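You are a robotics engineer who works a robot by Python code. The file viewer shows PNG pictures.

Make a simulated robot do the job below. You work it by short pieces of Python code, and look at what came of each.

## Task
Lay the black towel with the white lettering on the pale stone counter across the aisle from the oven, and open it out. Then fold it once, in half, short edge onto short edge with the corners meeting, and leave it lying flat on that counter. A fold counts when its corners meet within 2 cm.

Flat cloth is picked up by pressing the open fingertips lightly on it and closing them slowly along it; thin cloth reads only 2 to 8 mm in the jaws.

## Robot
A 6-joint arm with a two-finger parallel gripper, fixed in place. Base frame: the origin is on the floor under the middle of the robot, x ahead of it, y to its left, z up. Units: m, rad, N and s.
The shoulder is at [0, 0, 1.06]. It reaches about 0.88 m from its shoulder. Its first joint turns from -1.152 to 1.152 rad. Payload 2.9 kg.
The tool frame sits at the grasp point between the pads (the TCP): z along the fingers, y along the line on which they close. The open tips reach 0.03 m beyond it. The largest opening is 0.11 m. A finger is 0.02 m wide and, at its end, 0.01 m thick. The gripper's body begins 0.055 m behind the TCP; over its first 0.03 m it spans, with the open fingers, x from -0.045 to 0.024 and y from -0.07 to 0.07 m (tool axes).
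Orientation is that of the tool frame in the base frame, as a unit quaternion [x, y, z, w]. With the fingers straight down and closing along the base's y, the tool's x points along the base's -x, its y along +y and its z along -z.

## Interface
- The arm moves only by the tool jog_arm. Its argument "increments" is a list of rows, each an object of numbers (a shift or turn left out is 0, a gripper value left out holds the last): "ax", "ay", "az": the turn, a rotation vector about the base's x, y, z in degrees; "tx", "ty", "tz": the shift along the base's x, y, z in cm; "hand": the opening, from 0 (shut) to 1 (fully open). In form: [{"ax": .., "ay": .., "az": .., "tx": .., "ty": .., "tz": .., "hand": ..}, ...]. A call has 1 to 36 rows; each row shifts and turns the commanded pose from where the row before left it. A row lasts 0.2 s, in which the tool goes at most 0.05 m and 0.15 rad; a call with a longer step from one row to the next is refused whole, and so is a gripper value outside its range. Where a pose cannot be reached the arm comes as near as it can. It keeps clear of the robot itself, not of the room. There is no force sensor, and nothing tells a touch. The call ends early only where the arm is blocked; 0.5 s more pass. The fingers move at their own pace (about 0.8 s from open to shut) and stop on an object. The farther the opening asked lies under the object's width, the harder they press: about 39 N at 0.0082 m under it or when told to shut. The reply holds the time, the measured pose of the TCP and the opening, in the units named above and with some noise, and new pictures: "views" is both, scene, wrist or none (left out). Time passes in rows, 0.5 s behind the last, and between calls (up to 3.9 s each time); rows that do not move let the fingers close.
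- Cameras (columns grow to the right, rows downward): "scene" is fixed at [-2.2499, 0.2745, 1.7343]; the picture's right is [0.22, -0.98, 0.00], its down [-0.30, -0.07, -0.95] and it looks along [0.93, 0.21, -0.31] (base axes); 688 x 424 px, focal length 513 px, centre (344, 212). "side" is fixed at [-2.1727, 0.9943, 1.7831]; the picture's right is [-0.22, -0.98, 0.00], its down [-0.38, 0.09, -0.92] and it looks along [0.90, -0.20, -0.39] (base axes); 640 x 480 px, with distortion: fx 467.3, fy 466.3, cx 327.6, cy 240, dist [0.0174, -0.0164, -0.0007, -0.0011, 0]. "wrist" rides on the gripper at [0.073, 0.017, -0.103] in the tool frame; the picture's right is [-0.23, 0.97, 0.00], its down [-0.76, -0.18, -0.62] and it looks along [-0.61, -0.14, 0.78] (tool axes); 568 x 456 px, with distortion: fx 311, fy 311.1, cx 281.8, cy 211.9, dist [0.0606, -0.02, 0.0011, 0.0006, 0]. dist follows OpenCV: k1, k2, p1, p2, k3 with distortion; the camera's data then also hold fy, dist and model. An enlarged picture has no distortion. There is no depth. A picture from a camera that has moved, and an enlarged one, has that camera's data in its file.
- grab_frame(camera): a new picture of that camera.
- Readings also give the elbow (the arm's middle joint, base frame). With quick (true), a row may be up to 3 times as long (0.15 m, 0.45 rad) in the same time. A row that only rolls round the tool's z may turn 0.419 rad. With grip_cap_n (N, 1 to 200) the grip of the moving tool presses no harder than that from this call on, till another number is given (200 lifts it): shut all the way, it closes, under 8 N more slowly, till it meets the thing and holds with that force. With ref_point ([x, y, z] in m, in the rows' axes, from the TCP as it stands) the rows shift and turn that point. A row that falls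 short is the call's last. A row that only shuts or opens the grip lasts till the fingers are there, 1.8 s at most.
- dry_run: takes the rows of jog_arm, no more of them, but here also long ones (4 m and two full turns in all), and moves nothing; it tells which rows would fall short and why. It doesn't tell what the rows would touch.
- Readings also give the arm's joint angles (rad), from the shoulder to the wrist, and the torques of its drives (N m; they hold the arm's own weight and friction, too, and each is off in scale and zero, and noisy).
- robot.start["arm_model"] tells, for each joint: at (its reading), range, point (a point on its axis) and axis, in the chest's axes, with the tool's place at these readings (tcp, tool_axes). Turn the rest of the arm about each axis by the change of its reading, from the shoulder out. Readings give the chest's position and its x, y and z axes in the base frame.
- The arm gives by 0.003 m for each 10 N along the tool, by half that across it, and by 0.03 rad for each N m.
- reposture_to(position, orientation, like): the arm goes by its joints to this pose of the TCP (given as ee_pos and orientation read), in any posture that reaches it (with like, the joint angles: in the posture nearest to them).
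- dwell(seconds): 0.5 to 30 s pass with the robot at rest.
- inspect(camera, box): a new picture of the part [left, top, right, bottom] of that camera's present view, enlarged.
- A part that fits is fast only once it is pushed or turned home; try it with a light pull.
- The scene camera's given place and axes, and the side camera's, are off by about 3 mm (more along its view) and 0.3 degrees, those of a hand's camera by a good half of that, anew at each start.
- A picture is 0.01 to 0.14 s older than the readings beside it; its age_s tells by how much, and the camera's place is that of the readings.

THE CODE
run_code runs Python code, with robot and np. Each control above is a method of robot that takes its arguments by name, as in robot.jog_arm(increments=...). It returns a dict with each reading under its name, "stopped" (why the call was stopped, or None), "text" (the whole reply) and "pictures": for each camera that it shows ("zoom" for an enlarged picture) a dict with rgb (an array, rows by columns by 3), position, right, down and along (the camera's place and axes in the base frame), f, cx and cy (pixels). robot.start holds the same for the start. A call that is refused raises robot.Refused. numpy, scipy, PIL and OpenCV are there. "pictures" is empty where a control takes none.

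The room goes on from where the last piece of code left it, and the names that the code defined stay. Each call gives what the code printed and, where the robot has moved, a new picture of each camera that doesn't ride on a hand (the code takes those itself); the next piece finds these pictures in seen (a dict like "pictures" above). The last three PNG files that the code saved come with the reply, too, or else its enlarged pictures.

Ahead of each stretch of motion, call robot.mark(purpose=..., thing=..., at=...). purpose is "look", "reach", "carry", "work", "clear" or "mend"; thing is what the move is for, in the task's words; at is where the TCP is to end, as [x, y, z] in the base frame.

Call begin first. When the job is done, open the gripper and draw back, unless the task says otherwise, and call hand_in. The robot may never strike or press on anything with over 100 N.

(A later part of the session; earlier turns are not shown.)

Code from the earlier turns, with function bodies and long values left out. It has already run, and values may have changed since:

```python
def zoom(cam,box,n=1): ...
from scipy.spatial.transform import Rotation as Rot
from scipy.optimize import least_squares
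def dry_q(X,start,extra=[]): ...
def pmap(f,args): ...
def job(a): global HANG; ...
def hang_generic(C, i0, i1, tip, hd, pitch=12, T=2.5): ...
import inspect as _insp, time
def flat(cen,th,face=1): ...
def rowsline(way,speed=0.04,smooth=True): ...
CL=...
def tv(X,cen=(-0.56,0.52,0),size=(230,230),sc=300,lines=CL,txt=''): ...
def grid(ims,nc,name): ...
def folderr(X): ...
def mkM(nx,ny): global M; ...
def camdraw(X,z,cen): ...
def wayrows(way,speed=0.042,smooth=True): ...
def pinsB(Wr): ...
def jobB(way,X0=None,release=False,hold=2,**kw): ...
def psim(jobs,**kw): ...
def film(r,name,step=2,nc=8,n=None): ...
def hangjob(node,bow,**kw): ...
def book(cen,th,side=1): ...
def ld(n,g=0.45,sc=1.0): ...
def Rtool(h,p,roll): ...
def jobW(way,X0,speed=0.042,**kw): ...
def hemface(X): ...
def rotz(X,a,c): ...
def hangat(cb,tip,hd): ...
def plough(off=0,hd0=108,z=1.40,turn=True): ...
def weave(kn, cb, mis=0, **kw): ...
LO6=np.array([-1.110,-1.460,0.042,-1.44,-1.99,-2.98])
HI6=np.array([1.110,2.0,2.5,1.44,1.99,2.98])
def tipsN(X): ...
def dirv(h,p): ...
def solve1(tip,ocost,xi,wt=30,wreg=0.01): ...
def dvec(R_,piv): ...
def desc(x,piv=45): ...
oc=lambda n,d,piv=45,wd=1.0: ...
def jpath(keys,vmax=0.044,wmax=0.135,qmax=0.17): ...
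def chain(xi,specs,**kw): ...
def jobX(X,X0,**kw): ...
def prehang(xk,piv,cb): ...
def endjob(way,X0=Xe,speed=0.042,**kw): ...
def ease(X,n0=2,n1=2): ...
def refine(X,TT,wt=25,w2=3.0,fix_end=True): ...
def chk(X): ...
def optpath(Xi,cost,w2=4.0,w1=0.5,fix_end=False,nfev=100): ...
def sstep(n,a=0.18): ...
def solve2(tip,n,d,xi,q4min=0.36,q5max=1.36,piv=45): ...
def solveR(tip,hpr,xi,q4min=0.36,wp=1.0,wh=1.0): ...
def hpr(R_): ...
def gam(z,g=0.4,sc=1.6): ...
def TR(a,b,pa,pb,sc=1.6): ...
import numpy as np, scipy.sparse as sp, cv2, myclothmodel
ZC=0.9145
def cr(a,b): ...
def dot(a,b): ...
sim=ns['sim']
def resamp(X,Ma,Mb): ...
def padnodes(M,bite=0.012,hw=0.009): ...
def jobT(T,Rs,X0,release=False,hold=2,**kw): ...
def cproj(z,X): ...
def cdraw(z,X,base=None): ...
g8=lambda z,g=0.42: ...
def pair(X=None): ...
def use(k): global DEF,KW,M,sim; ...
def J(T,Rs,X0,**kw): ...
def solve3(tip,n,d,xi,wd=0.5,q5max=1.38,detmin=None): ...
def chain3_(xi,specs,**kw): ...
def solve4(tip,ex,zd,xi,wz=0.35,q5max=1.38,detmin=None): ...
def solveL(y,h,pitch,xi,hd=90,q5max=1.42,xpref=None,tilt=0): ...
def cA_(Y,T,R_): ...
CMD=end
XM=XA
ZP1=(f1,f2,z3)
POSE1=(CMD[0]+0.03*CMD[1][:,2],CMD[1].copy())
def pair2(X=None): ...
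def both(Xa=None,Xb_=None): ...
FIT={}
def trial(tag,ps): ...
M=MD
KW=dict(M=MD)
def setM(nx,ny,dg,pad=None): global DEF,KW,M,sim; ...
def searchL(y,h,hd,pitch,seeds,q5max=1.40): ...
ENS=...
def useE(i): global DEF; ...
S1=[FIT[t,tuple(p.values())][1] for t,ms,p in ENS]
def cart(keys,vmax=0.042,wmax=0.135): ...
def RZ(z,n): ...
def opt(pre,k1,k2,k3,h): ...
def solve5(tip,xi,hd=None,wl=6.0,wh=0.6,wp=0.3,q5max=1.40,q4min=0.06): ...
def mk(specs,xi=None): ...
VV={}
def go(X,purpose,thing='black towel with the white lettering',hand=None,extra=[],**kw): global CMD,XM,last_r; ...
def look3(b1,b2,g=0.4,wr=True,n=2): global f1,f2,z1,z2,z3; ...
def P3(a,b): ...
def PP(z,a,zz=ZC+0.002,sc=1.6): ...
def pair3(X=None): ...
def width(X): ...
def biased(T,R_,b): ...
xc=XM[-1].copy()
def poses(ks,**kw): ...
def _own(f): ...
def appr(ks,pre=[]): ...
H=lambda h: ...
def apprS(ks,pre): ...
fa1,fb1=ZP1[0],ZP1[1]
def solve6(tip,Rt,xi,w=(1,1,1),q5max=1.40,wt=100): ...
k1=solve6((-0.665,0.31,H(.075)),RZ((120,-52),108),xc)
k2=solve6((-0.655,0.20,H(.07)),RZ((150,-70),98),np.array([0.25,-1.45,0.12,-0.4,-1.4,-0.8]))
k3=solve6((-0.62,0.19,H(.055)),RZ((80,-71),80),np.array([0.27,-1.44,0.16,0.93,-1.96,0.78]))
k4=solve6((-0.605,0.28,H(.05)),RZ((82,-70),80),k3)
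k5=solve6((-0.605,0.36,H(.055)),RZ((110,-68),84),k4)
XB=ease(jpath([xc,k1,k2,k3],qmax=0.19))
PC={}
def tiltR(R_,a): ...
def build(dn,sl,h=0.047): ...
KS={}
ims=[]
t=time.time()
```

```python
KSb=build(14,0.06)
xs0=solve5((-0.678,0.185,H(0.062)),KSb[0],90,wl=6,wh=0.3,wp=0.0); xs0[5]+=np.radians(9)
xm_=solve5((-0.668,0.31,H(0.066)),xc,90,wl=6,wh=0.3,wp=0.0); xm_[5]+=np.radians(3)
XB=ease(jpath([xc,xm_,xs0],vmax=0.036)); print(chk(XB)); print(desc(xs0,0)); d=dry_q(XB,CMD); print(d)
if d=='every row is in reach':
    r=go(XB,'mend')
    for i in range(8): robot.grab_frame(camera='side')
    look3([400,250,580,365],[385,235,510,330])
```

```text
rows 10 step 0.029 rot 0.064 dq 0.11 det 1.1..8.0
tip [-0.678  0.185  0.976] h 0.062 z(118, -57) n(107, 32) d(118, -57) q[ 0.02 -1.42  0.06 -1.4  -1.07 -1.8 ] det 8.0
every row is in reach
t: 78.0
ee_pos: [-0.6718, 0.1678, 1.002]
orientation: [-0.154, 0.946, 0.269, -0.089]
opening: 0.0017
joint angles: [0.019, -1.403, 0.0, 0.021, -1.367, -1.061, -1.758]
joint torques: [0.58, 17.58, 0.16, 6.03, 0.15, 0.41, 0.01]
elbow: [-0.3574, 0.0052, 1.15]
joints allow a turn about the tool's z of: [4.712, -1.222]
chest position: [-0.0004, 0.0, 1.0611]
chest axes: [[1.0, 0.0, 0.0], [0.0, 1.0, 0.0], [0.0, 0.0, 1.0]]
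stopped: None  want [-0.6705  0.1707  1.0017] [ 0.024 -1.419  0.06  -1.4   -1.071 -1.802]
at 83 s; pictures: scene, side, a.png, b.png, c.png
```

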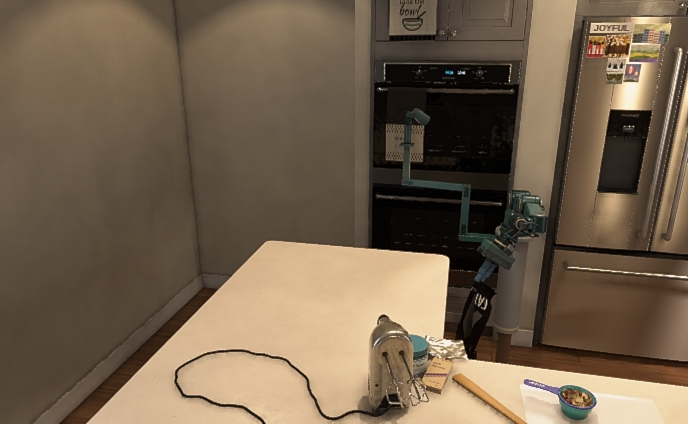

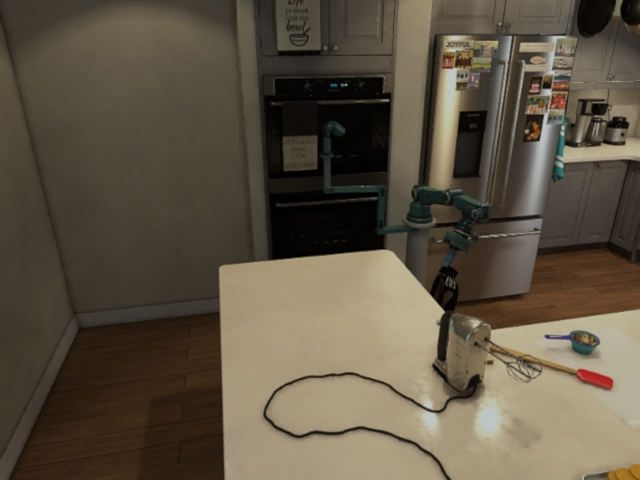

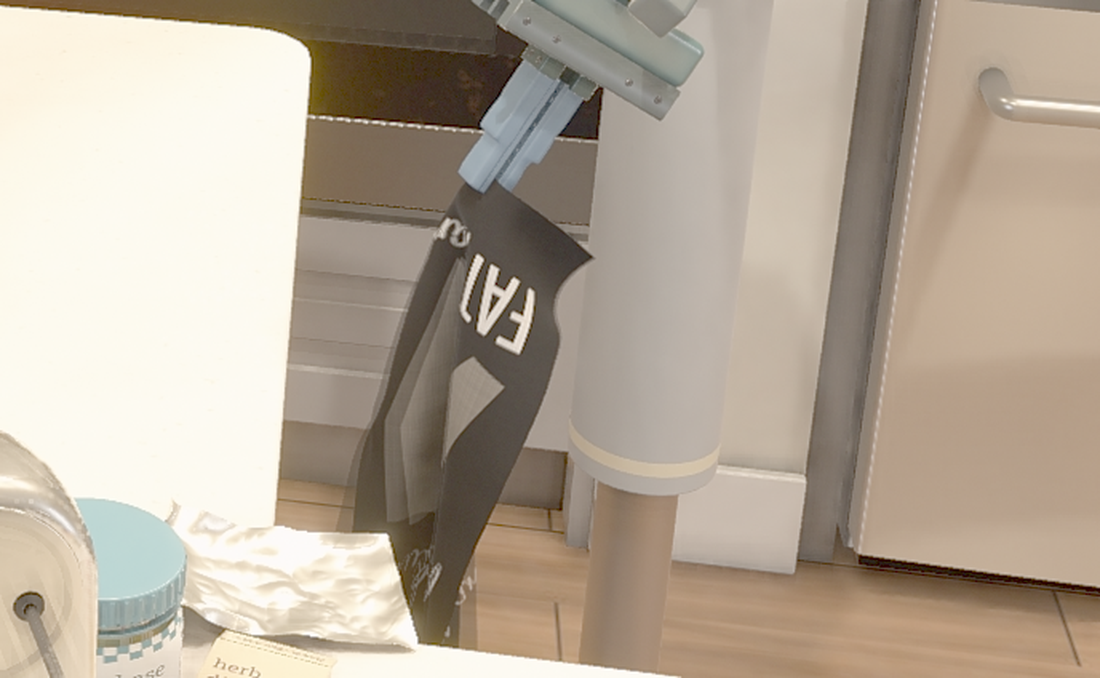

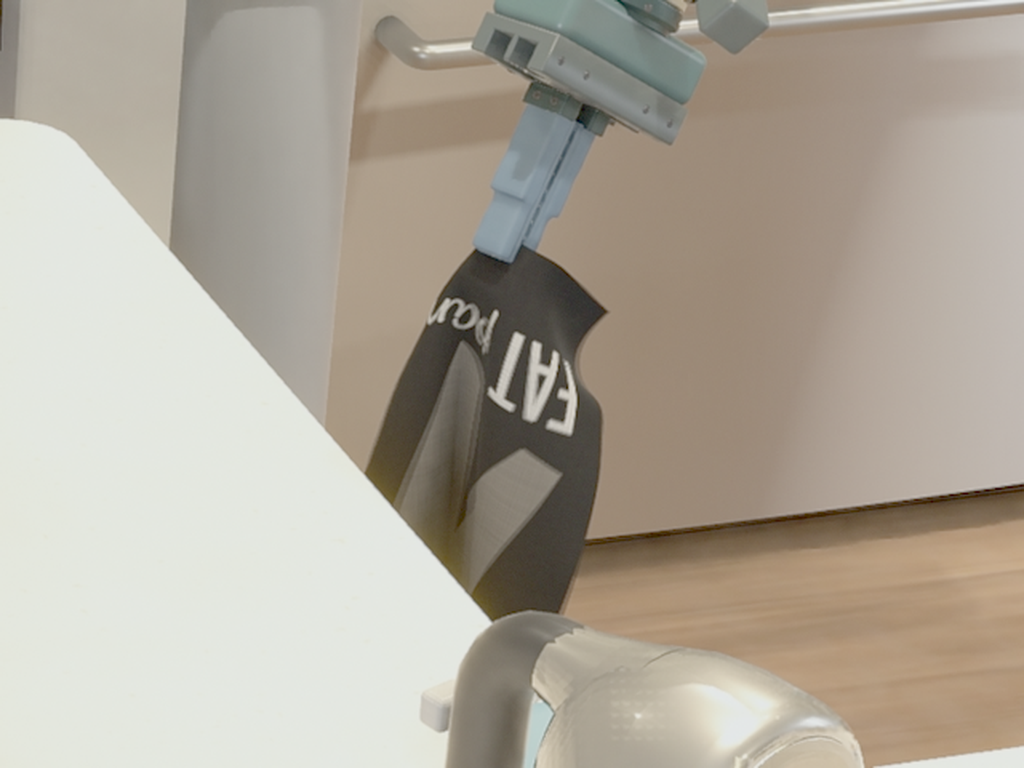

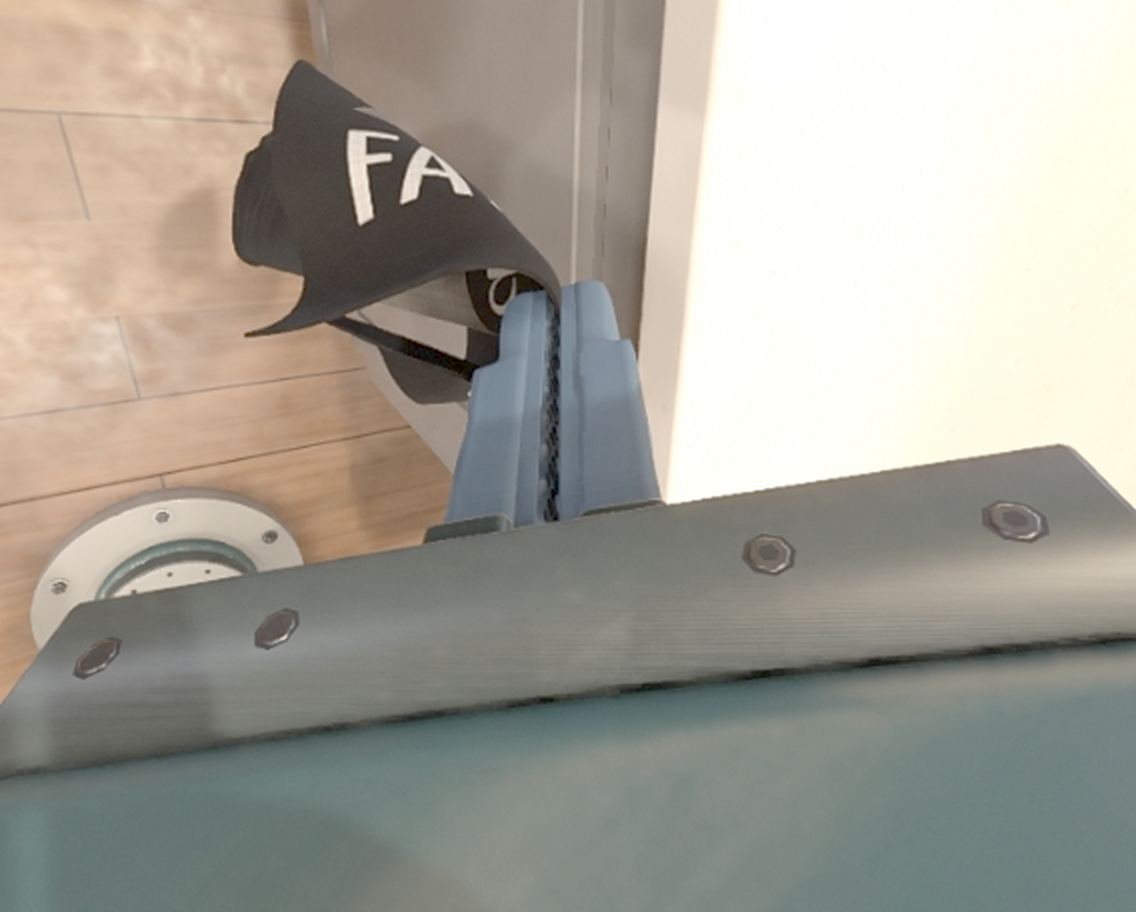

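```python
KSb=build(16,0.065); xs=XM[-1]
XP2=ease(jpath([xs]+KSb[1:],vmax=0.032)); print(chk(XP2)); [print(desc(x,0)) for x in XP2[::2]]; d=dry_q(XP2,CMD); print(d)
if d=='every row is in reach':
    r=go(XP2,'mend')
    look3([355,245,500,345],[355,235,460,315])
```

```text
rows 12 step 0.027 rot 0.100 dq 0.15 det -3.3..8.0
tip [-0.678  0.185  0.976] h 0.062 z(118, -57) n(107, 32) d(118, -57) q[ 0.02 -1.42  0.06 -1.4  -1.07 -1.8 ] det 8.0
tip [-0.671  0.21   0.97 ] h 0.056 z(114, -56) n(99, 33) d(114, -56) q[ 0.05 -1.43  0.06 -1.4  -1.05 -1.71] det 7.7
tip [-0.655  0.263  0.961] h 0.046 z(108, -55) n(89, 33) d(108, -55) q[ 0.13 -1.45  0.06 -1.38 -1.02 -1.6 ] det 7.3
tip [-0.676  0.313  0.964] h 0.049 z(116, -53) n(95, 35) d(116, -53) q[ 0.21 -1.46  0.06 -1.13 -1.01 -1.54] det 5.4
tip [-0.7    0.349  0.973] h 0.058 z(125, -50) n(104, 38) d(125, -50) q[ 0.29 -1.46  0.06 -0.84 -1.   -1.49] det 2.2
tip [-0.72   0.39   0.988] h 0.074 z(133, -45) n(111, 43) d(133, -45) q[ 0.37 -1.46  0.06 -0.55 -0.94 -1.42] det -1.6
tip [-0.73  0.41  1.  ] h 0.085 z(137, -42) n(113, 46) d(137, -42) q[ 0.42 -1.46  0.06 -0.4  -0.89 -1.38] det -3.3
every row is in reach
t: 89.1
ee_pos: [-0.7134, 0.3933, 1.0213]
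orientation: [-0.24, 0.88, 0.351, -0.214]
opening: 0.0017
joint angles: [0.412, -1.478, 0.0, 0.106, -0.422, -0.909, -1.398]
joint torques: [0.17, 18.76, 0.16, 7.11, 0.0, 0.94, -0.05]
elbow: [-0.3356, 0.1455, 1.1222]
joints allow a turn about the tool's z of: [4.363, -1.571]
chest position: [-0.0004, 0.0, 1.0611]
chest axes: [[1.0, 0.0, 0.0], [0.0, 1.0, 0.0], [0.0, 0.0, 1.0]]
stopped: None  want [-0.7136  0.3947  1.0197] [ 0.415 -1.46   0.06  -0.401 -0.885 -1.378]
at 92 s; pictures: scene, side, a.png, b.png, c.png
```

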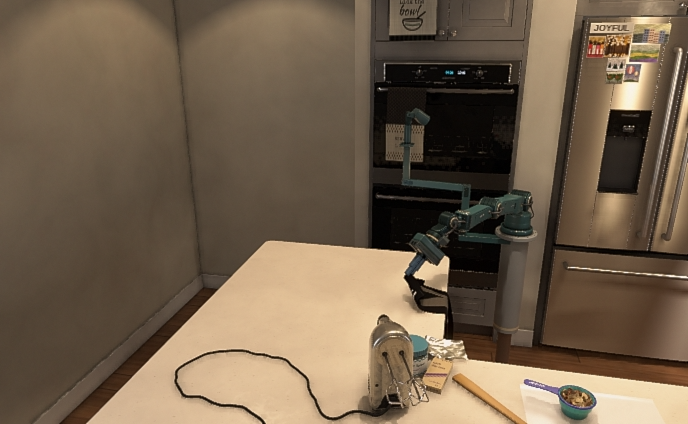

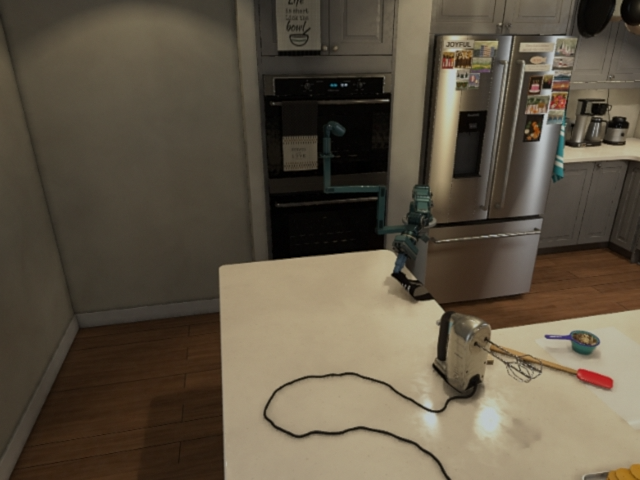

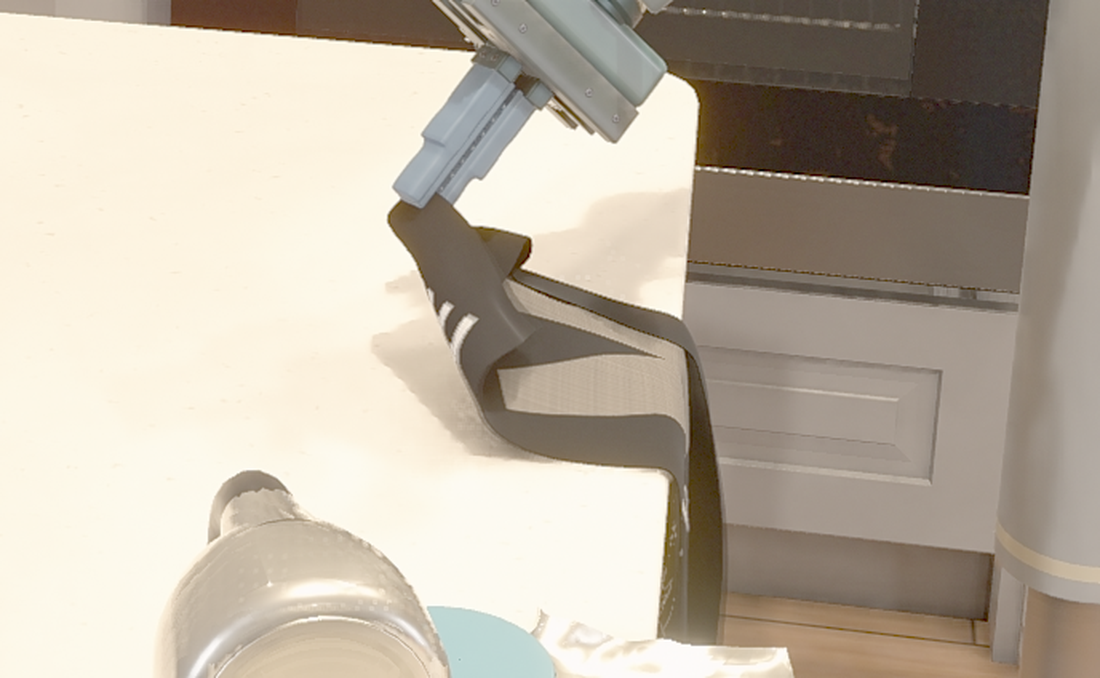

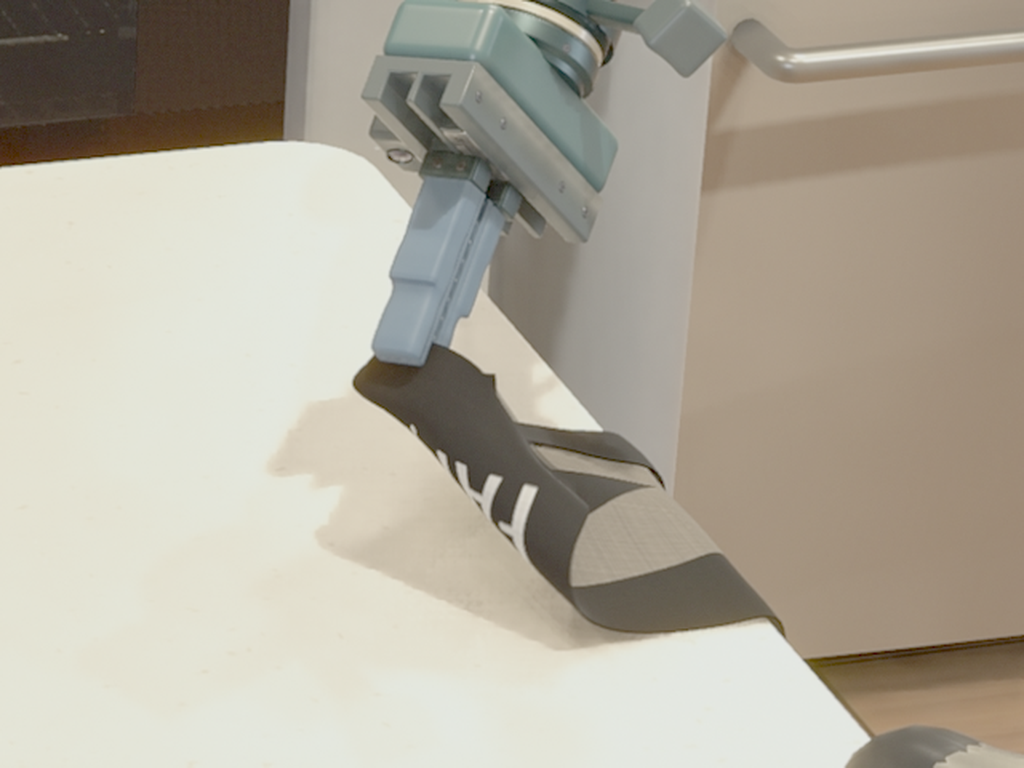

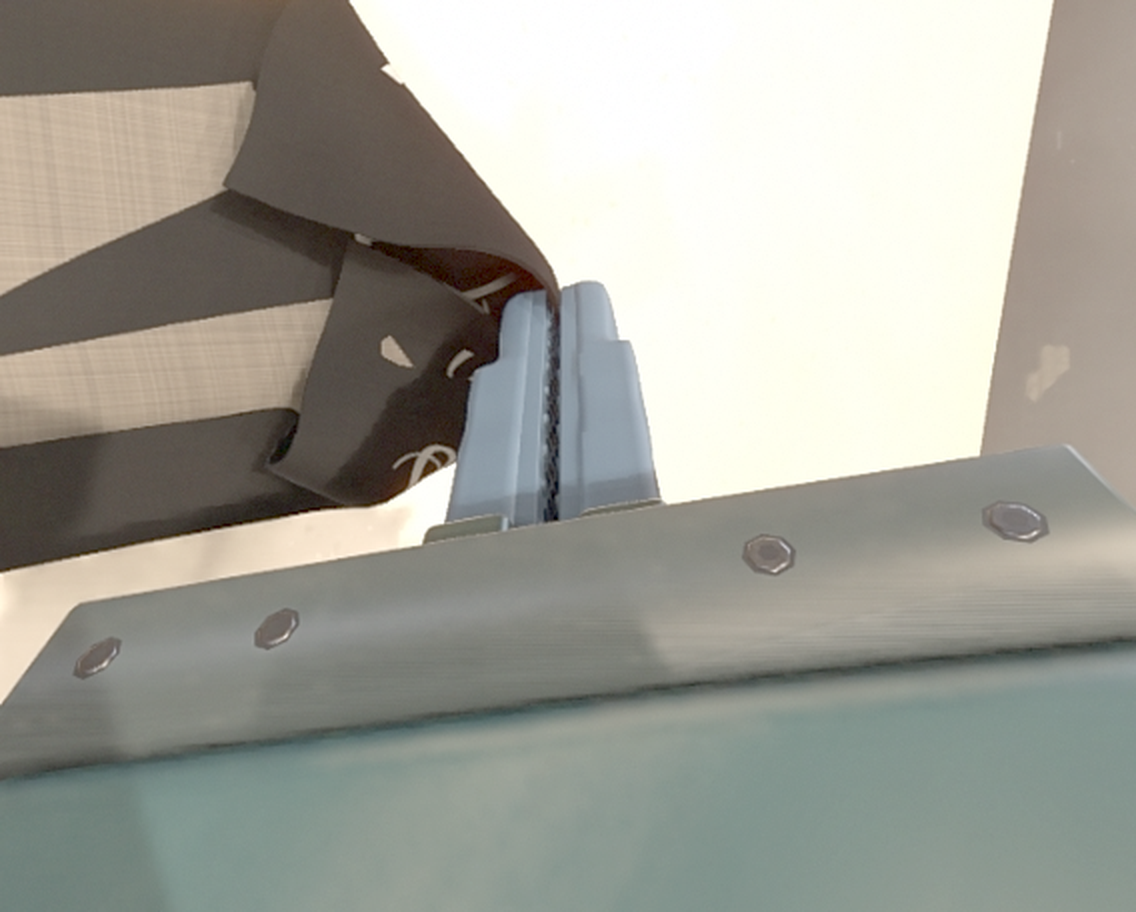

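```python
look3([400,275,475,350],[385,268,440,309],g=0.36,wr=False,n=4)
z3=zoom('wrist',[0,80,280,310],3); gam(z3,0.42,1.8).save('c.png')
```

```text
at 92 s; pictures: a.png, b.png, c.png
```

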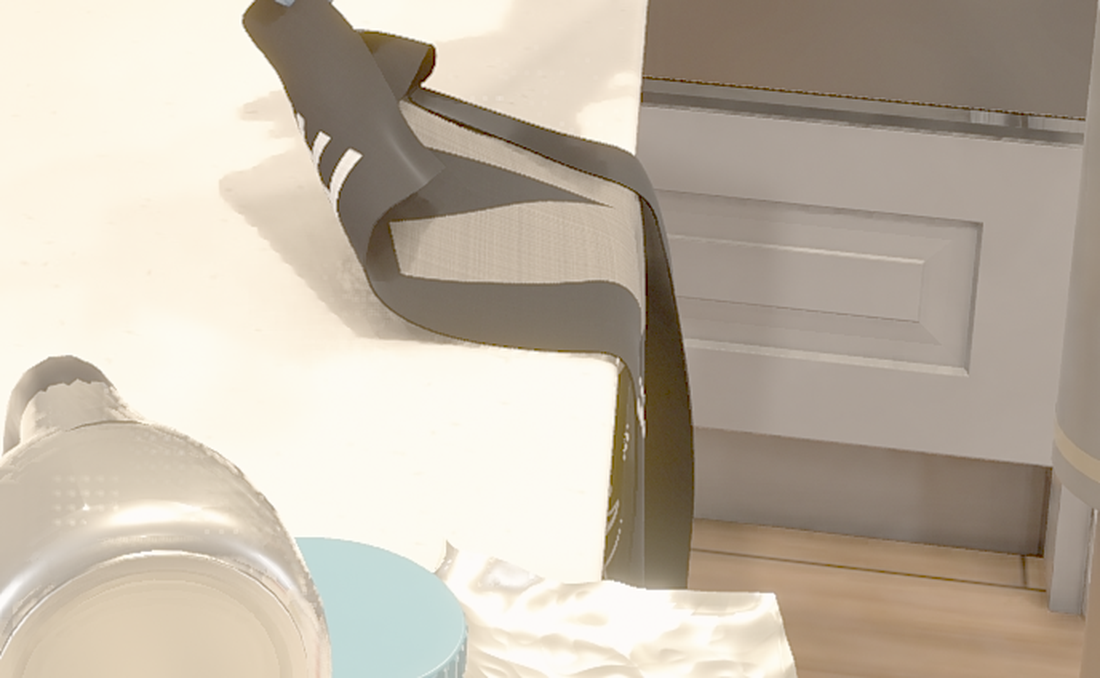

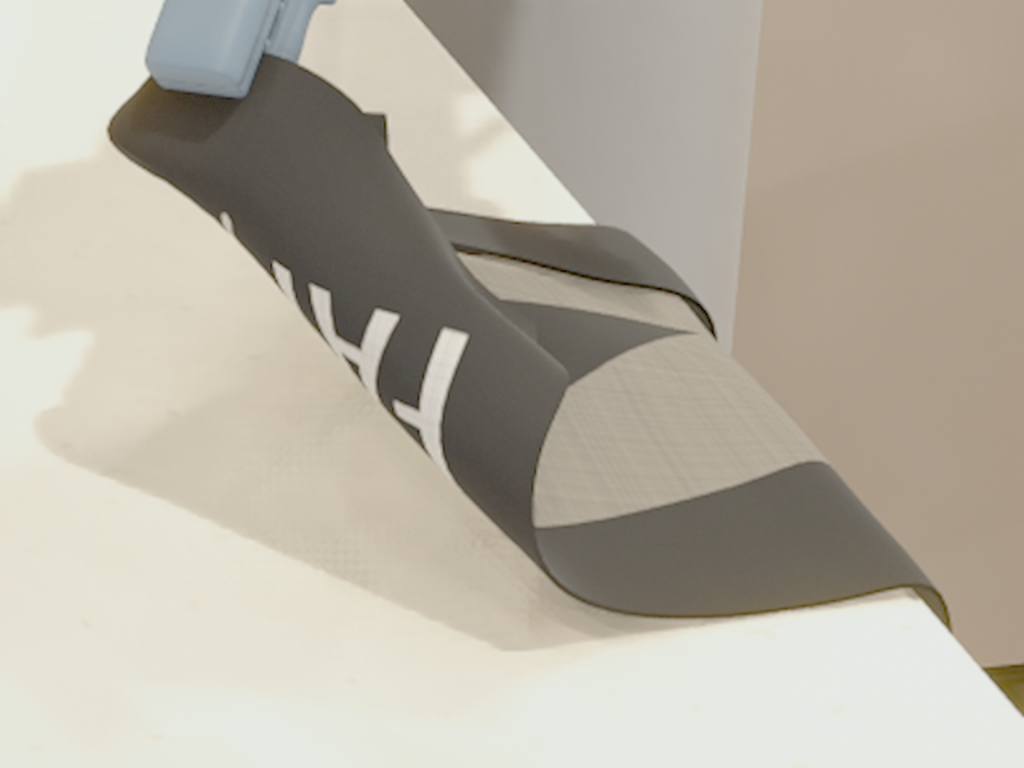

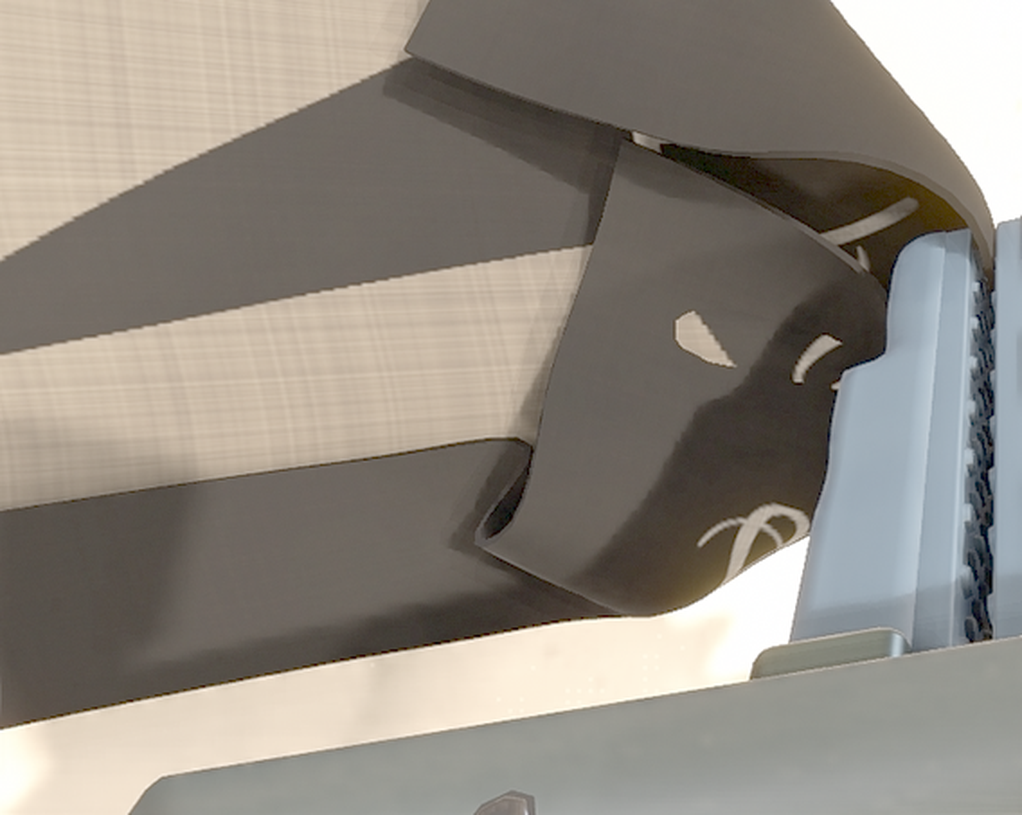

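```python
def toP(xs_): return [(lambda o:(o[0][0],o[1][0]))(tipsN(x)) for x in xs_]
def build2(dn,sl,hold=1.0):
    """like build, but the facing is kept from drifting back (hold=1) as the hand slides left"""
    ks=build(dn,sl); n0=None; out=[]
    for j,x in enumerate(ks):
        R_=tipsN(x)[1][0]; nh=np.degrees(np.arctan2(R_[1,1],R_[0,1]))
        if j==1: n0=nh
        x=x.copy()
        if j>1: x[5]+=hold*0.6*np.radians(nh-n0)*0.8
        out.append(x)
    return out
PC={'1st':appr([((-0.68,0.2,H(.065)),RZ((111,-48),110)),((-0.66,0.3,H(.05)),RZ((109,-52),109)),((-0.67,0.4,H(.07)),RZ((116,-46),111))]),'2nd':appr(toP([xs0]+build(16,0.065)[1:]))}
def verdict(X):
    row=int(np.argmin(np.abs(X[M.I[:,M.nx//2],1]-0.31)+np.abs(X[M.I[:,M.nx//2],2]-ZC))); S=X[M.I[row]]; dx=np.diff(S[:,0]); wd=S[:,0].max()-S[:,0].min()
    if (dx<-0.4*M.hx).all(): return 'OK'
    i=np.argmax(S[:,0])
    if i>0: return 'top' if S[0,2]>S[min(2*i,M.nx-1),2] else 'tuck'
    return 'near'
ENS+=[('A',None,dict(cb=0.011,shear=0.12)),('A',None,dict(cb=0.013,shear=0.12)),('A',None,dict(cb=0.0145,shear=0.005)),('8u',(8,23,-1,[(0,3),(0,4),(1,3),(1,4)]),dict(cb=0.016,kc=0.01)),('8u',(8,23,-1,[(0,3),(0,4),(1,3),(1,4)]),dict(cb=0.02,kc=0.003)),('8a',(8,23,0,[(0,3),(0,4),(1,3),(1,4)]),dict(cb=0.016,kc=0.03)),('8a',(8,23,0,[(0,3),(0,4),(1,3),(1,4)]),dict(cb=0.019,kc=0.01))]
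S1=[FIT[t,tuple(p.values())][1] for t,ms,p in ENS]
t=time.time(); CONS=[]
for i in (3,6,7,8,9,10,11,12,13):
    tag=useE(i); ps=[(b,m) for b in (0,7,14) for m in (0.4,0.75)]
    js=[J(*biased(*v,b),rotz(S1[i],b,POSE1[0]),mu=m,mucc=m) for b,m in ps for v in PC.values()]; R=psim(js,**KW)
    vs=[verdict(r[min(len(r)-1,len(j['T']))]) for r,j in zip(R,js)]
    print(i,tag,[(p,vs[2*k],vs[2*k+1]) for k,p in enumerate(ps)])
    CONS+=[(i,*p) for k,p in enumerate(ps) if (vs[2*k],vs[2*k+1])==('tuck','top')]
print(time.time()-t,CONS)
```

```text
3 8u0.02 [((0, 0.4), 'OK', 'OK'), ((0, 0.75), 'OK', 'OK'), ((7, 0.4), 'OK', 'OK'), ((7, 0.75), 'near', 'OK'), ((14, 0.4), 'tuck', 'OK'), ((14, 0.75), 'tuck', 'OK')]
6 A0.013 [((0, 0.4), 'OK', 'OK'), ((0, 0.75), 'tuck', 'top'), ((7, 0.4), 'tuck', 'OK'), ((7, 0.75), 'tuck', 'OK'), ((14, 0.4), 'tuck', 'OK'), ((14, 0.75), 'tuck', 'top')]
7 A0.011 [((0, 0.4), 'OK', 'OK'), ((0, 0.75), 'near', 'near'), ((7, 0.4), 'near', 'OK'), ((7, 0.75), 'near', 'top'), ((14, 0.4), 'near', 'OK'), ((14, 0.75), 'tuck', 'OK')]
8 A0.013 [((0, 0.4), 'near', 'OK'), ((0, 0.75), 'tuck', 'OK'), ((7, 0.4), 'near', 'OK'), ((7, 0.75), 'tuck', 'OK'), ((14, 0.4), 'top', 'OK'), ((14, 0.75), 'tuck', 'OK')]
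9 A0.0145 [((0, 0.4), 'OK', 'OK'), ((0, 0.75), 'near', 'top'), ((7, 0.4), 'near', 'OK'), ((7, 0.75), 'near', 'top'), ((14, 0.4), 'tuck', 'top'), ((14, 0.75), 'tuck', 'top')]
10 8u0.016 [((0, 0.4), 'tuck', 'OK'), ((0, 0.75), 'tuck', 'OK'), ((7, 0.4), 'tuck', 'OK'), ((7, 0.75), 'tuck', 'OK'), ((14, 0.4), 'tuck', 'OK'), ((14, 0.75), 'tuck', 'near')]
11 8u0.02 [((0, 0.4), 'tuck', 'OK'), ((0, 0.75), 'tuck', 'OK'), ((7, 0.4), 'tuck', 'tuck'), ((7, 0.75), 'top', 'tuck'), ((14, 0.4), 'tuck', 'tuck'), ((14, 0.75), 'top', 'top')]
12 8a0.016 [((0, 0.4), 'OK', 'OK'), ((0, 0.75), 'near', 'OK'), ((7, 0.4), 'near', 'OK'), ((7, 0.75), 'tuck', 'OK'), ((14, 0.4), 'near', 'OK'), ((14, 0.75), 'tuck', 'OK')]
13 8a0.019 [((0, 0.4), 'OK', 'OK'), ((0, 0.75), 'near', 'OK'), ((7, 0.4), 'OK', 'OK'), ((7, 0.75), 'tuck', 'OK'), ((14, 0.4), 'tuck', 'OK'), ((14, 0.75), 'tuck', 'OK')]
104.4765362739563 [(6, 0, 0.75), (6, 14, 0.75), (9, 14, 0.4), (9, 14, 0.75)]
at 92 s; pictures: none, as the robot has not moved
```

```python
CONS+=[(9,7,0.75),(7,7,0.75)]
GR=[(dn,sl,hold) for dn,hold in ((8,0),(16,0),(16,1),(24,0),(24,1)) for sl in (0,0.02,0.04,0.065)]
PG={g:appr(toP([xs0]+build2(*g)[1:])) for g in GR}
t=time.time(); TAB={}
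for i,b,m in CONS:
    tag=useE(i); js=[J(*biased(*v,b),rotz(S1[i],b,POSE1[0]),mu=m,mucc=m) for v in PG.values()]; R=psim(js,**KW)
    for g,r,j in zip(GR,R,js): TAB.setdefault(g,[]).append(verdict(r[min(len(r)-1,len(j['T']))]))
for g,v in TAB.items(): print(g,v)
print(time.time()-t)
```

```text
(8, 0, 0) ['near', 'tuck', 'OK', 'tuck', 'near', 'OK']
(8, 0.02, 0) ['OK', 'tuck', 'top', 'tuck', 'OK', 'OK']
(8, 0.04, 0) ['OK', 'tuck', 'top', 'near', 'top', 'OK']
(8, 0.065, 0) ['top', 'near', 'top', 'tuck', 'top', 'OK']
(16, 0, 0) ['OK', 'tuck', 'near', 'tuck', 'near', 'OK']
(16, 0.02, 0) ['OK', 'tuck', 'OK', 'tuck', 'top', 'OK']
(16, 0.04, 0) ['OK', 'near', 'top', 'top', 'top', 'OK']
(16, 0.065, 0) ['top', 'top', 'top', 'top', 'top', 'top']
(16, 0, 1) ['OK', 'tuck', 'near', 'tuck', 'near', 'OK']
(16, 0.02, 1) ['OK', 'tuck', 'OK', 'tuck', 'top', 'OK']
(16, 0.04, 1) ['OK', 'near', 'top', 'top', 'top', 'OK']
(16, 0.065, 1) ['top', 'top', 'top', 'top', 'tuck', 'OK']
(24, 0, 0) ['OK', 'near', 'near', 'near', 'top', 'OK']
(24, 0.02, 0) ['top', 'OK', 'near', 'top', 'top', 'OK']
(24, 0.04, 0) ['top', 'OK', 'OK', 'top', 'top', 'near']
(24, 0.065, 0) ['top', 'OK', 'top', 'tuck', 'tuck', 'near']
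(24, 0, 1) ['OK', 'near', 'near', 'near', 'top', 'OK']
(24, 0.02, 1) ['top', 'OK', 'near', 'top', 'top', 'OK']
(24, 0.04, 1) ['top', 'OK', 'top', 'top', 'top', 'near']
(24, 0.065, 1) ['top', 'OK', 'top', 'top', 'tuck', 'near']
108.39972233772278
at 92 s; pictures: none, as the robot has not moved
```

```python
MODS=[(6,0,0.75),(6,14,0.75),(6,7,0.6),(9,14,0.4),(9,14,0.75),(9,7,0.75),(7,7,0.75),(3,14,0.6),(10,7,0.6),(12,10,0.75)]
PRE={}
Tp,Rp=cart([POSE1,toP([xs0])[0]])
for i,b,m in MODS:
    useE(i); PRE[i,b,m]=sim([J(*biased(Tp,Rp,b),rotz(S1[i],b,POSE1[0]),extra=1.6,mu=m,mucc=m)],**KW)[0][-1].astype(float)
def build3(h,dn,sl,y0,x0_=-0.655,rise=0.0):
    out=[xs0]; xi=xs0
    for j,y_ in enumerate((0.235,0.28,0.33,0.38,0.44)):
        x_=x0_-(0.012 if j==0 else 0)-sl*np.clip((y_-y0)/0.11,0,1); hmin=0.045+max(0,np.hypot(x_,y_)-0.75)*0.55
        xi=solve5((x_,y_,H(max(h+rise*max(0,y_-0.28),hmin))),xi,90,wl=6,wh=0.3,wp=0.0); x2=xi.copy(); x2[5]+=np.radians(dn); out.append(x2)
    return out
def pathP(ks):
    P=toP(ks); return cart(P[:2]+[((P[1][0][0],P[1][0][1]+0.0005,P[1][0][2]),P[1][1],1.5)]+P[2:]+[((-0.68,0.53,ZC+0.13),RZ((124,-32),100))],vmax=0.034)
def evalP(PS):
    out=[[] for _ in PS]
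    for key in MODS:
        i,b,m=key; useE(i); js=[J(*biased(*v,b),PRE[key],mu=m,mucc=m,extra=0.2,hold=1) for v in PS]; R=psim(js,**KW)
        for o,r,j in zip(out,R,js): o.append(verdict(r[min(len(r)-1,len(j['T']))]))
    return out
rng=np.random.default_rng(1); PAR=[(round(rng.uniform(0.05,0.17),3),round(rng.uniform(4,30)),round(rng.uniform(0,0.09),3),round(rng.uniform(0.23,0.33),3),-0.655,round(rng.choice([0,0,0.5]),1)) for _ in range(60)]
t=time.time(); VS=evalP([pathP(build3(*p)) for p in PAR]); print(time.time()-t)
for p,v in sorted(zip(PAR,VS),key=lambda a:-a[1].count('OK'))[:60]: print([float(a) for a in p],v.count('OK'),''.join({'OK':'.','top':'T','tuck':'u','near':'n'}[a] for a in v))
```

```text
441.53386068344116
[0.053, 16.0, 0.033, 0.278, -0.655, 0.5] 9 ........n.
[0.065, 10.0, 0.051, 0.269, -0.655, 0.5] 8 .......nn.
[0.063, 9.0, 0.026, 0.261, -0.655, 0.5] 7 .......nnn
[0.053, 7.0, 0.032, 0.239, -0.655, 0.5] 7 .....T.nn.
[0.083, 8.0, 0.087, 0.282, -0.655, 0.0] 6 ...u..nnn.
[0.085, 24.0, 0.023, 0.238, -0.655, 0.5] 6 nn....n.n.
[0.086, 16.0, 0.012, 0.27, -0.655, 0.5] 5 .n....nTun
[0.073, 6.0, 0.077, 0.316, -0.655, 0.5] 5 .n..n..nnn
[0.101, 7.0, 0.057, 0.268, -0.655, 0.0] 5 .n....nnnn
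[0.059, 17.0, 0.019, 0.243, -0.655, 0.0] 5 ...nnT.nn.
[0.111, 24.0, 0.027, 0.307, -0.655, 0.5] 5 .n..n.nnu.
[0.093, 21.0, 0.034, 0.268, -0.655, 0.5] 5 nn....nnn.
[0.115, 24.0, 0.048, 0.291, -0.655, 0.5] 5 nn....nnu.
[0.054, 9.0, 0.061, 0.287, -0.655, 0.0] 5 ...uTu.nn.
[0.101, 26.0, 0.037, 0.285, -0.655, 0.0] 4 nnn...nnn.
[0.053, 24.0, 0.048, 0.263, -0.655, 0.0] 4 T..uTTn.n.
[0.074, 11.0, 0.068, 0.258, -0.655, 0.0] 4 n..u.unnn.
[0.168, 29.0, 0.065, 0.284, -0.655, 0.0] 4 nnn...nuu.
[0.055, 18.0, 0.041, 0.236, -0.655, 0.0] 4 T..uTTn.n.
[0.079, 24.0, 0.019, 0.313, -0.655, 0.0] 4 ...nnnnnn.
[0.101, 21.0, 0.041, 0.289, -0.655, 0.0] 4 nnn...nnn.
[0.119, 29.0, 0.07, 0.309, -0.655, 0.0] 4 nnn...nnn.
[0.078, 26.0, 0.035, 0.327, -0.655, 0.0] 4 ...nnnnnn.
[0.125, 22.0, 0.047, 0.261, -0.655, 0.0] 4 nnn...nnn.
[0.123, 25.0, 0.057, 0.266, -0.655, 0.5] 4 nnn...nnn.
[0.123, 26.0, 0.066, 0.29, -0.655, 0.5] 4 nnn...nnn.
[0.111, 29.0, 0.013, 0.325, -0.655, 0.0] 3 nn..n.nnnn
[0.111, 17.0, 0.068, 0.245, -0.655, 0.0] 3 nnn.nnn.n.
[0.132, 24.0, 0.017, 0.31, -0.655, 0.5] 3 nn..n.nuun
[0.107, 11.0, 0.001, 0.295, -0.655, 0.5] 3 .n..unnuTn
[0.136, 26.0, 0.025, 0.252, -0.655, 0.5] 3 nnn.n.nuu.
[0.16, 25.0, 0.08, 0.296, -0.655, 0.5] 3 nnn.n.nuu.
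[0.137, 13.0, 0.04, 0.267, -0.655, 0.5] 3 nn..n.nnun
[0.068, 29.0, 0.036, 0.26, -0.655, 0.0] 3 nnn.TTn.n.
[0.086, 30.0, 0.024, 0.315, -0.655, 0.0] 3 .nnn..nunn
[0.073, 18.0, 0.041, 0.326, -0.655, 0.0] 3 .n.nnnnnn.
[0.164, 25.0, 0.06, 0.315, -0.655, 0.0] 3 nnn.n.nuu.
[0.102, 22.0, 0.014, 0.269, -0.655, 0.0] 3 nnn.n.nnn.
[0.06, 10.0, 0.037, 0.276, -0.655, 0.0] 3 Tn.uT..nnn
[0.125, 24.0, 0.055, 0.322, -0.655, 0.0] 2 nnn.n.nnnn
[0.147, 29.0, 0.014, 0.278, -0.655, 0.0] 2 nnn.n.nuun
[0.133, 9.0, 0.036, 0.231, -0.655, 0.0] 2 nnn.n.nnnn
[0.141, 20.0, 0.083, 0.299, -0.655, 0.0] 2 nnn.n.nnnu
[0.152, 7.0, 0.066, 0.249, -0.655, 0.5] 2 nnn.n.nnnn
[0.052, 17.0, 0.087, 0.259, -0.655, 0.0] 2 TTTuuTn.n.
[0.139, 21.0, 0.055, 0.233, -0.655, 0.0] 2 nnn.nnnnn.
[0.061, 29.0, 0.068, 0.264, -0.655, 0.0] 2 nTnuuun.n.
[0.157, 15.0, 0.053, 0.232, -0.655, 0.0] 1 nnn.nnnnnn
[0.137, 21.0, 0.039, 0.317, -0.655, 0.0] 1 nnn.nnnuun
[0.147, 13.0, 0.049, 0.25, -0.655, 0.0] 1 nnn.nnnnnn
[0.142, 22.0, 0.012, 0.268, -0.655, 0.0] 1 nnn.nnnuun
[0.152, 19.0, 0.023, 0.314, -0.655, 0.0] 0 nunnnnnuun
[0.149, 8.0, 0.034, 0.262, -0.655, 0.0] 0 nnnnnnnuun
[0.17, 10.0, 0.023, 0.237, -0.655, 0.5] 0 nunnnnnuuu
[0.163, 9.0, 0.089, 0.306, -0.655, 0.0] 0 nunnnnnuuu
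[0.14, 16.0, 0.019, 0.321, -0.655, 0.0] 0 nunnnnnuun
[0.164, 8.0, 0.046, 0.244, -0.655, 0.0] 0 nnnnnnnTun
[0.136, 11.0, 0.012, 0.235, -0.655, 0.0] 0 nnnnnnnuun
[0.122, 11.0, 0.024, 0.259, -0.655, 0.0] 0 nnnnnnnnun
[0.156, 12.0, 0.002, 0.313, -0.655, 0.5] 0 nunnunnTuu
at 92 s; pictures: none, as the robot has not moved
```

```python
PAR=[(h,dn,sl,0.272,-0.655,rise) for h,rise in ((0.047,0.5),(0.047,0.9),(0.056,0.7)) for dn in (11,18) for sl in (0.02,0.04,0.06)]
t=time.time(); VS=evalP([pathP(build3(*p)) for p in PAR]); print(time.time()-t)
for p,v in zip(PAR,VS): print([float(a) for a in p],v.count('OK'),''.join({'OK':'.','top':'T','tuck':'u','near':'n'}[a] for a in v))
[print(desc(x,0)) for x in build3(0.05,15,0.04,0.272,-0.655,0.7)]
```

```text
122.79403924942017
[0.047, 11.0, 0.02, 0.272, -0.655, 0.5] 5 ...nnn.nn.
[0.047, 11.0, 0.04, 0.272, -0.655, 0.5] 9 ........n.
[0.047, 11.0, 0.06, 0.272, -0.655, 0.5] 8 .....T..n.
[0.047, 18.0, 0.02, 0.272, -0.655, 0.5] 7 ....nn..n.
[0.047, 18.0, 0.04, 0.272, -0.655, 0.5] 9 ........n.
[0.047, 18.0, 0.06, 0.272, -0.655, 0.5] 7 .....Tn.n.
[0.047, 11.0, 0.02, 0.272, -0.655, 0.9] 8 .......nn.
[0.047, 11.0, 0.04, 0.272, -0.655, 0.9] 9 ........n.
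[0.047, 11.0, 0.06, 0.272, -0.655, 0.9] 9 ........n.
[0.047, 18.0, 0.02, 0.272, -0.655, 0.9] 9 ........n.
[0.047, 18.0, 0.04, 0.272, -0.655, 0.9] 9 ........n.
[0.047, 18.0, 0.06, 0.272, -0.655, 0.9] 9 ........n.
[0.056, 11.0, 0.02, 0.272, -0.655, 0.7] 8 .......nn.
[0.056, 11.0, 0.04, 0.272, -0.655, 0.7] 8 .......nn.
[0.056, 11.0, 0.06, 0.272, -0.655, 0.7] 9 ........n.
[0.056, 18.0, 0.02, 0.272, -0.655, 0.7] 8 ......n.n.
[0.056, 18.0, 0.04, 0.272, -0.655, 0.7] 8 ......n.n.
[0.056, 18.0, 0.06, 0.272, -0.655, 0.7] 8 ......n.n.
tip [-0.678  0.185  0.976] h 0.062 z(118, -57) n(107, 32) d(118, -57) q[ 0.02 -1.42  0.06 -1.4  -1.07 -1.8 ] det 8.0
tip [-0.667  0.235  0.965] h 0.050 z(109, -52) n(90, 37) d(109, -52) q[ 0.06 -1.46  0.06 -1.4  -0.95 -1.58] det 6.4
tip [-0.658  0.28   0.965] h 0.050 z(108, -52) n(89, 37) d(108, -52) q[ 0.14 -1.46  0.06 -1.35 -0.96 -1.58] det 6.3
tip [-0.676  0.33   0.999] h 0.085 z(109, -40) n(86, 48) d(109, -40) q[ 0.17 -1.46  0.06 -1.21 -0.77 -1.52] det 2.8
tip [-0.694  0.38   1.034] h 0.120 z(113, -30) n(84, 57) d(113, -30) q[ 0.22 -1.46  0.06 -1.04 -0.61 -1.48] det -0.5
tip [-0.695  0.44   1.076] h 0.162 z(113, -19) n(73, 66) d(113, -19) q[ 0.3  -1.46  0.06 -0.91 -0.43 -1.45] det -3.5
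at 92 s; pictures: none, as the robot has not moved
```

```python
xa=XM[-1]; xm_=solve5((-0.695,0.31,H(0.072)),xa,90,wl=6,wh=0.3,wp=0.0); xm_[5]+=np.radians(10)
XB=ease(jpath([xa,xm_,xs0],vmax=0.036)); print(chk(XB)); d=dry_q(XB,CMD); print(d)
ks=build3(0.047,15,0.042,0.272,-0.655,0.9); [print(desc(x,0)) for x in ks]
XP3=ease(jpath(ks,vmax=0.033)); print(chk(XP3))
d2=dry_q(np.r_[XB,XP3[1:]],CMD); print(d2)
if d=='every row is in reach' and d2==d:
    r=go(XB,'mend',extra=[{'tx':0.0}]*4)
    r=go(XP3,'work')
    look3([345,215,505,345],[350,215,470,315])
```

```text
rows 11 step 0.031 rot 0.070 dq 0.15 det -3.3..8.0
every row is in reach
tip [-0.678  0.185  0.976] h 0.062 z(118, -57) n(107, 32) d(118, -57) q[ 0.02 -1.42  0.06 -1.4  -1.07 -1.8 ] det 8.0
tip [-0.667  0.235  0.962] h 0.047 z(110, -53) n(91, 36) d(110, -53) q[ 0.07 -1.46  0.06 -1.39 -0.97 -1.59] det 6.7
tip [-0.658  0.28   0.962] h 0.047 z(108, -53) n(90, 35) d(108, -53) q[ 0.14 -1.46  0.06 -1.33 -0.98 -1.59] det 6.6
tip [-0.677  0.33   1.006] h 0.092 z(109, -38) n(85, 50) d(109, -38) q[ 0.16 -1.46  0.06 -1.22 -0.72 -1.51] det 2.2
tip [-0.696  0.38   1.051] h 0.137 z(112, -25) n(79, 61) d(112, -25) q[ 0.21 -1.46  0.06 -1.06 -0.52 -1.47] det -1.5
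tip [-0.697  0.44   1.105] h 0.191 z(112, -11) n(58, 71) d(112, -11) q[ 0.29 -1.46  0.06 -0.93 -0.3  -1.45] det -4.9
rows 13 step 0.029 rot 0.124 dq 0.12 det -4.9..8.0
every row is in reach
t: 94.8
ee_pos: [-0.6697, 0.1716, 1.0025]
orientation: [-0.155, 0.947, 0.268, -0.089]
opening: 0.0017
joint angles: [0.024, -1.417, 0.0, 0.056, -1.4, -1.07, -1.799]
joint torques: [0.43, 17.39, 0.11, 6.01, 0.17, 0.51, 0.02]
elbow: [-0.356, 0.0086, 1.1452]
joints allow a turn about the tool's z of: [4.887, -1.222]
chest position: [-0.0004, 0.0, 1.0611]
chest axes: [[1.0, 0.0, 0.0], [0.0, 1.0, 0.0], [0.0, 0.0, 1.0]]
stopped: None  want [-0.6705  0.1707  1.0017] [ 0.024 -1.419  0.06  -1.4   -1.071 -1.802]
t: 98.0
ee_pos: [-0.6864, 0.4132, 1.1123]
orientation: [-0.05, 0.771, 0.602, -0.204]
opening: 0.0017
joint angles: [0.286, -1.475, 0.0, 0.099, -0.935, -0.312, -1.47]
joint torques: [0.4, 19.03, 0.13, 6.18, 0.24, 1.16, 0.09]
elbow: [-0.3463, 0.1029, 1.123]
joints allow a turn about the tool's z of: [4.363, -1.571]
chest position: [-0.0004, 0.0, 1.0611]
chest axes: [[1.0, 0.0, 0.0], [0.0, 1.0, 0.0], [0.0, 0.0, 1.0]]
stopped: None  want [-0.6858  0.4128  1.1113] [ 0.286 -1.46   0.06  -0.929 -0.298 -1.448]
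at 101 s; pictures: scene, side, a.png, b.png, c.png
```

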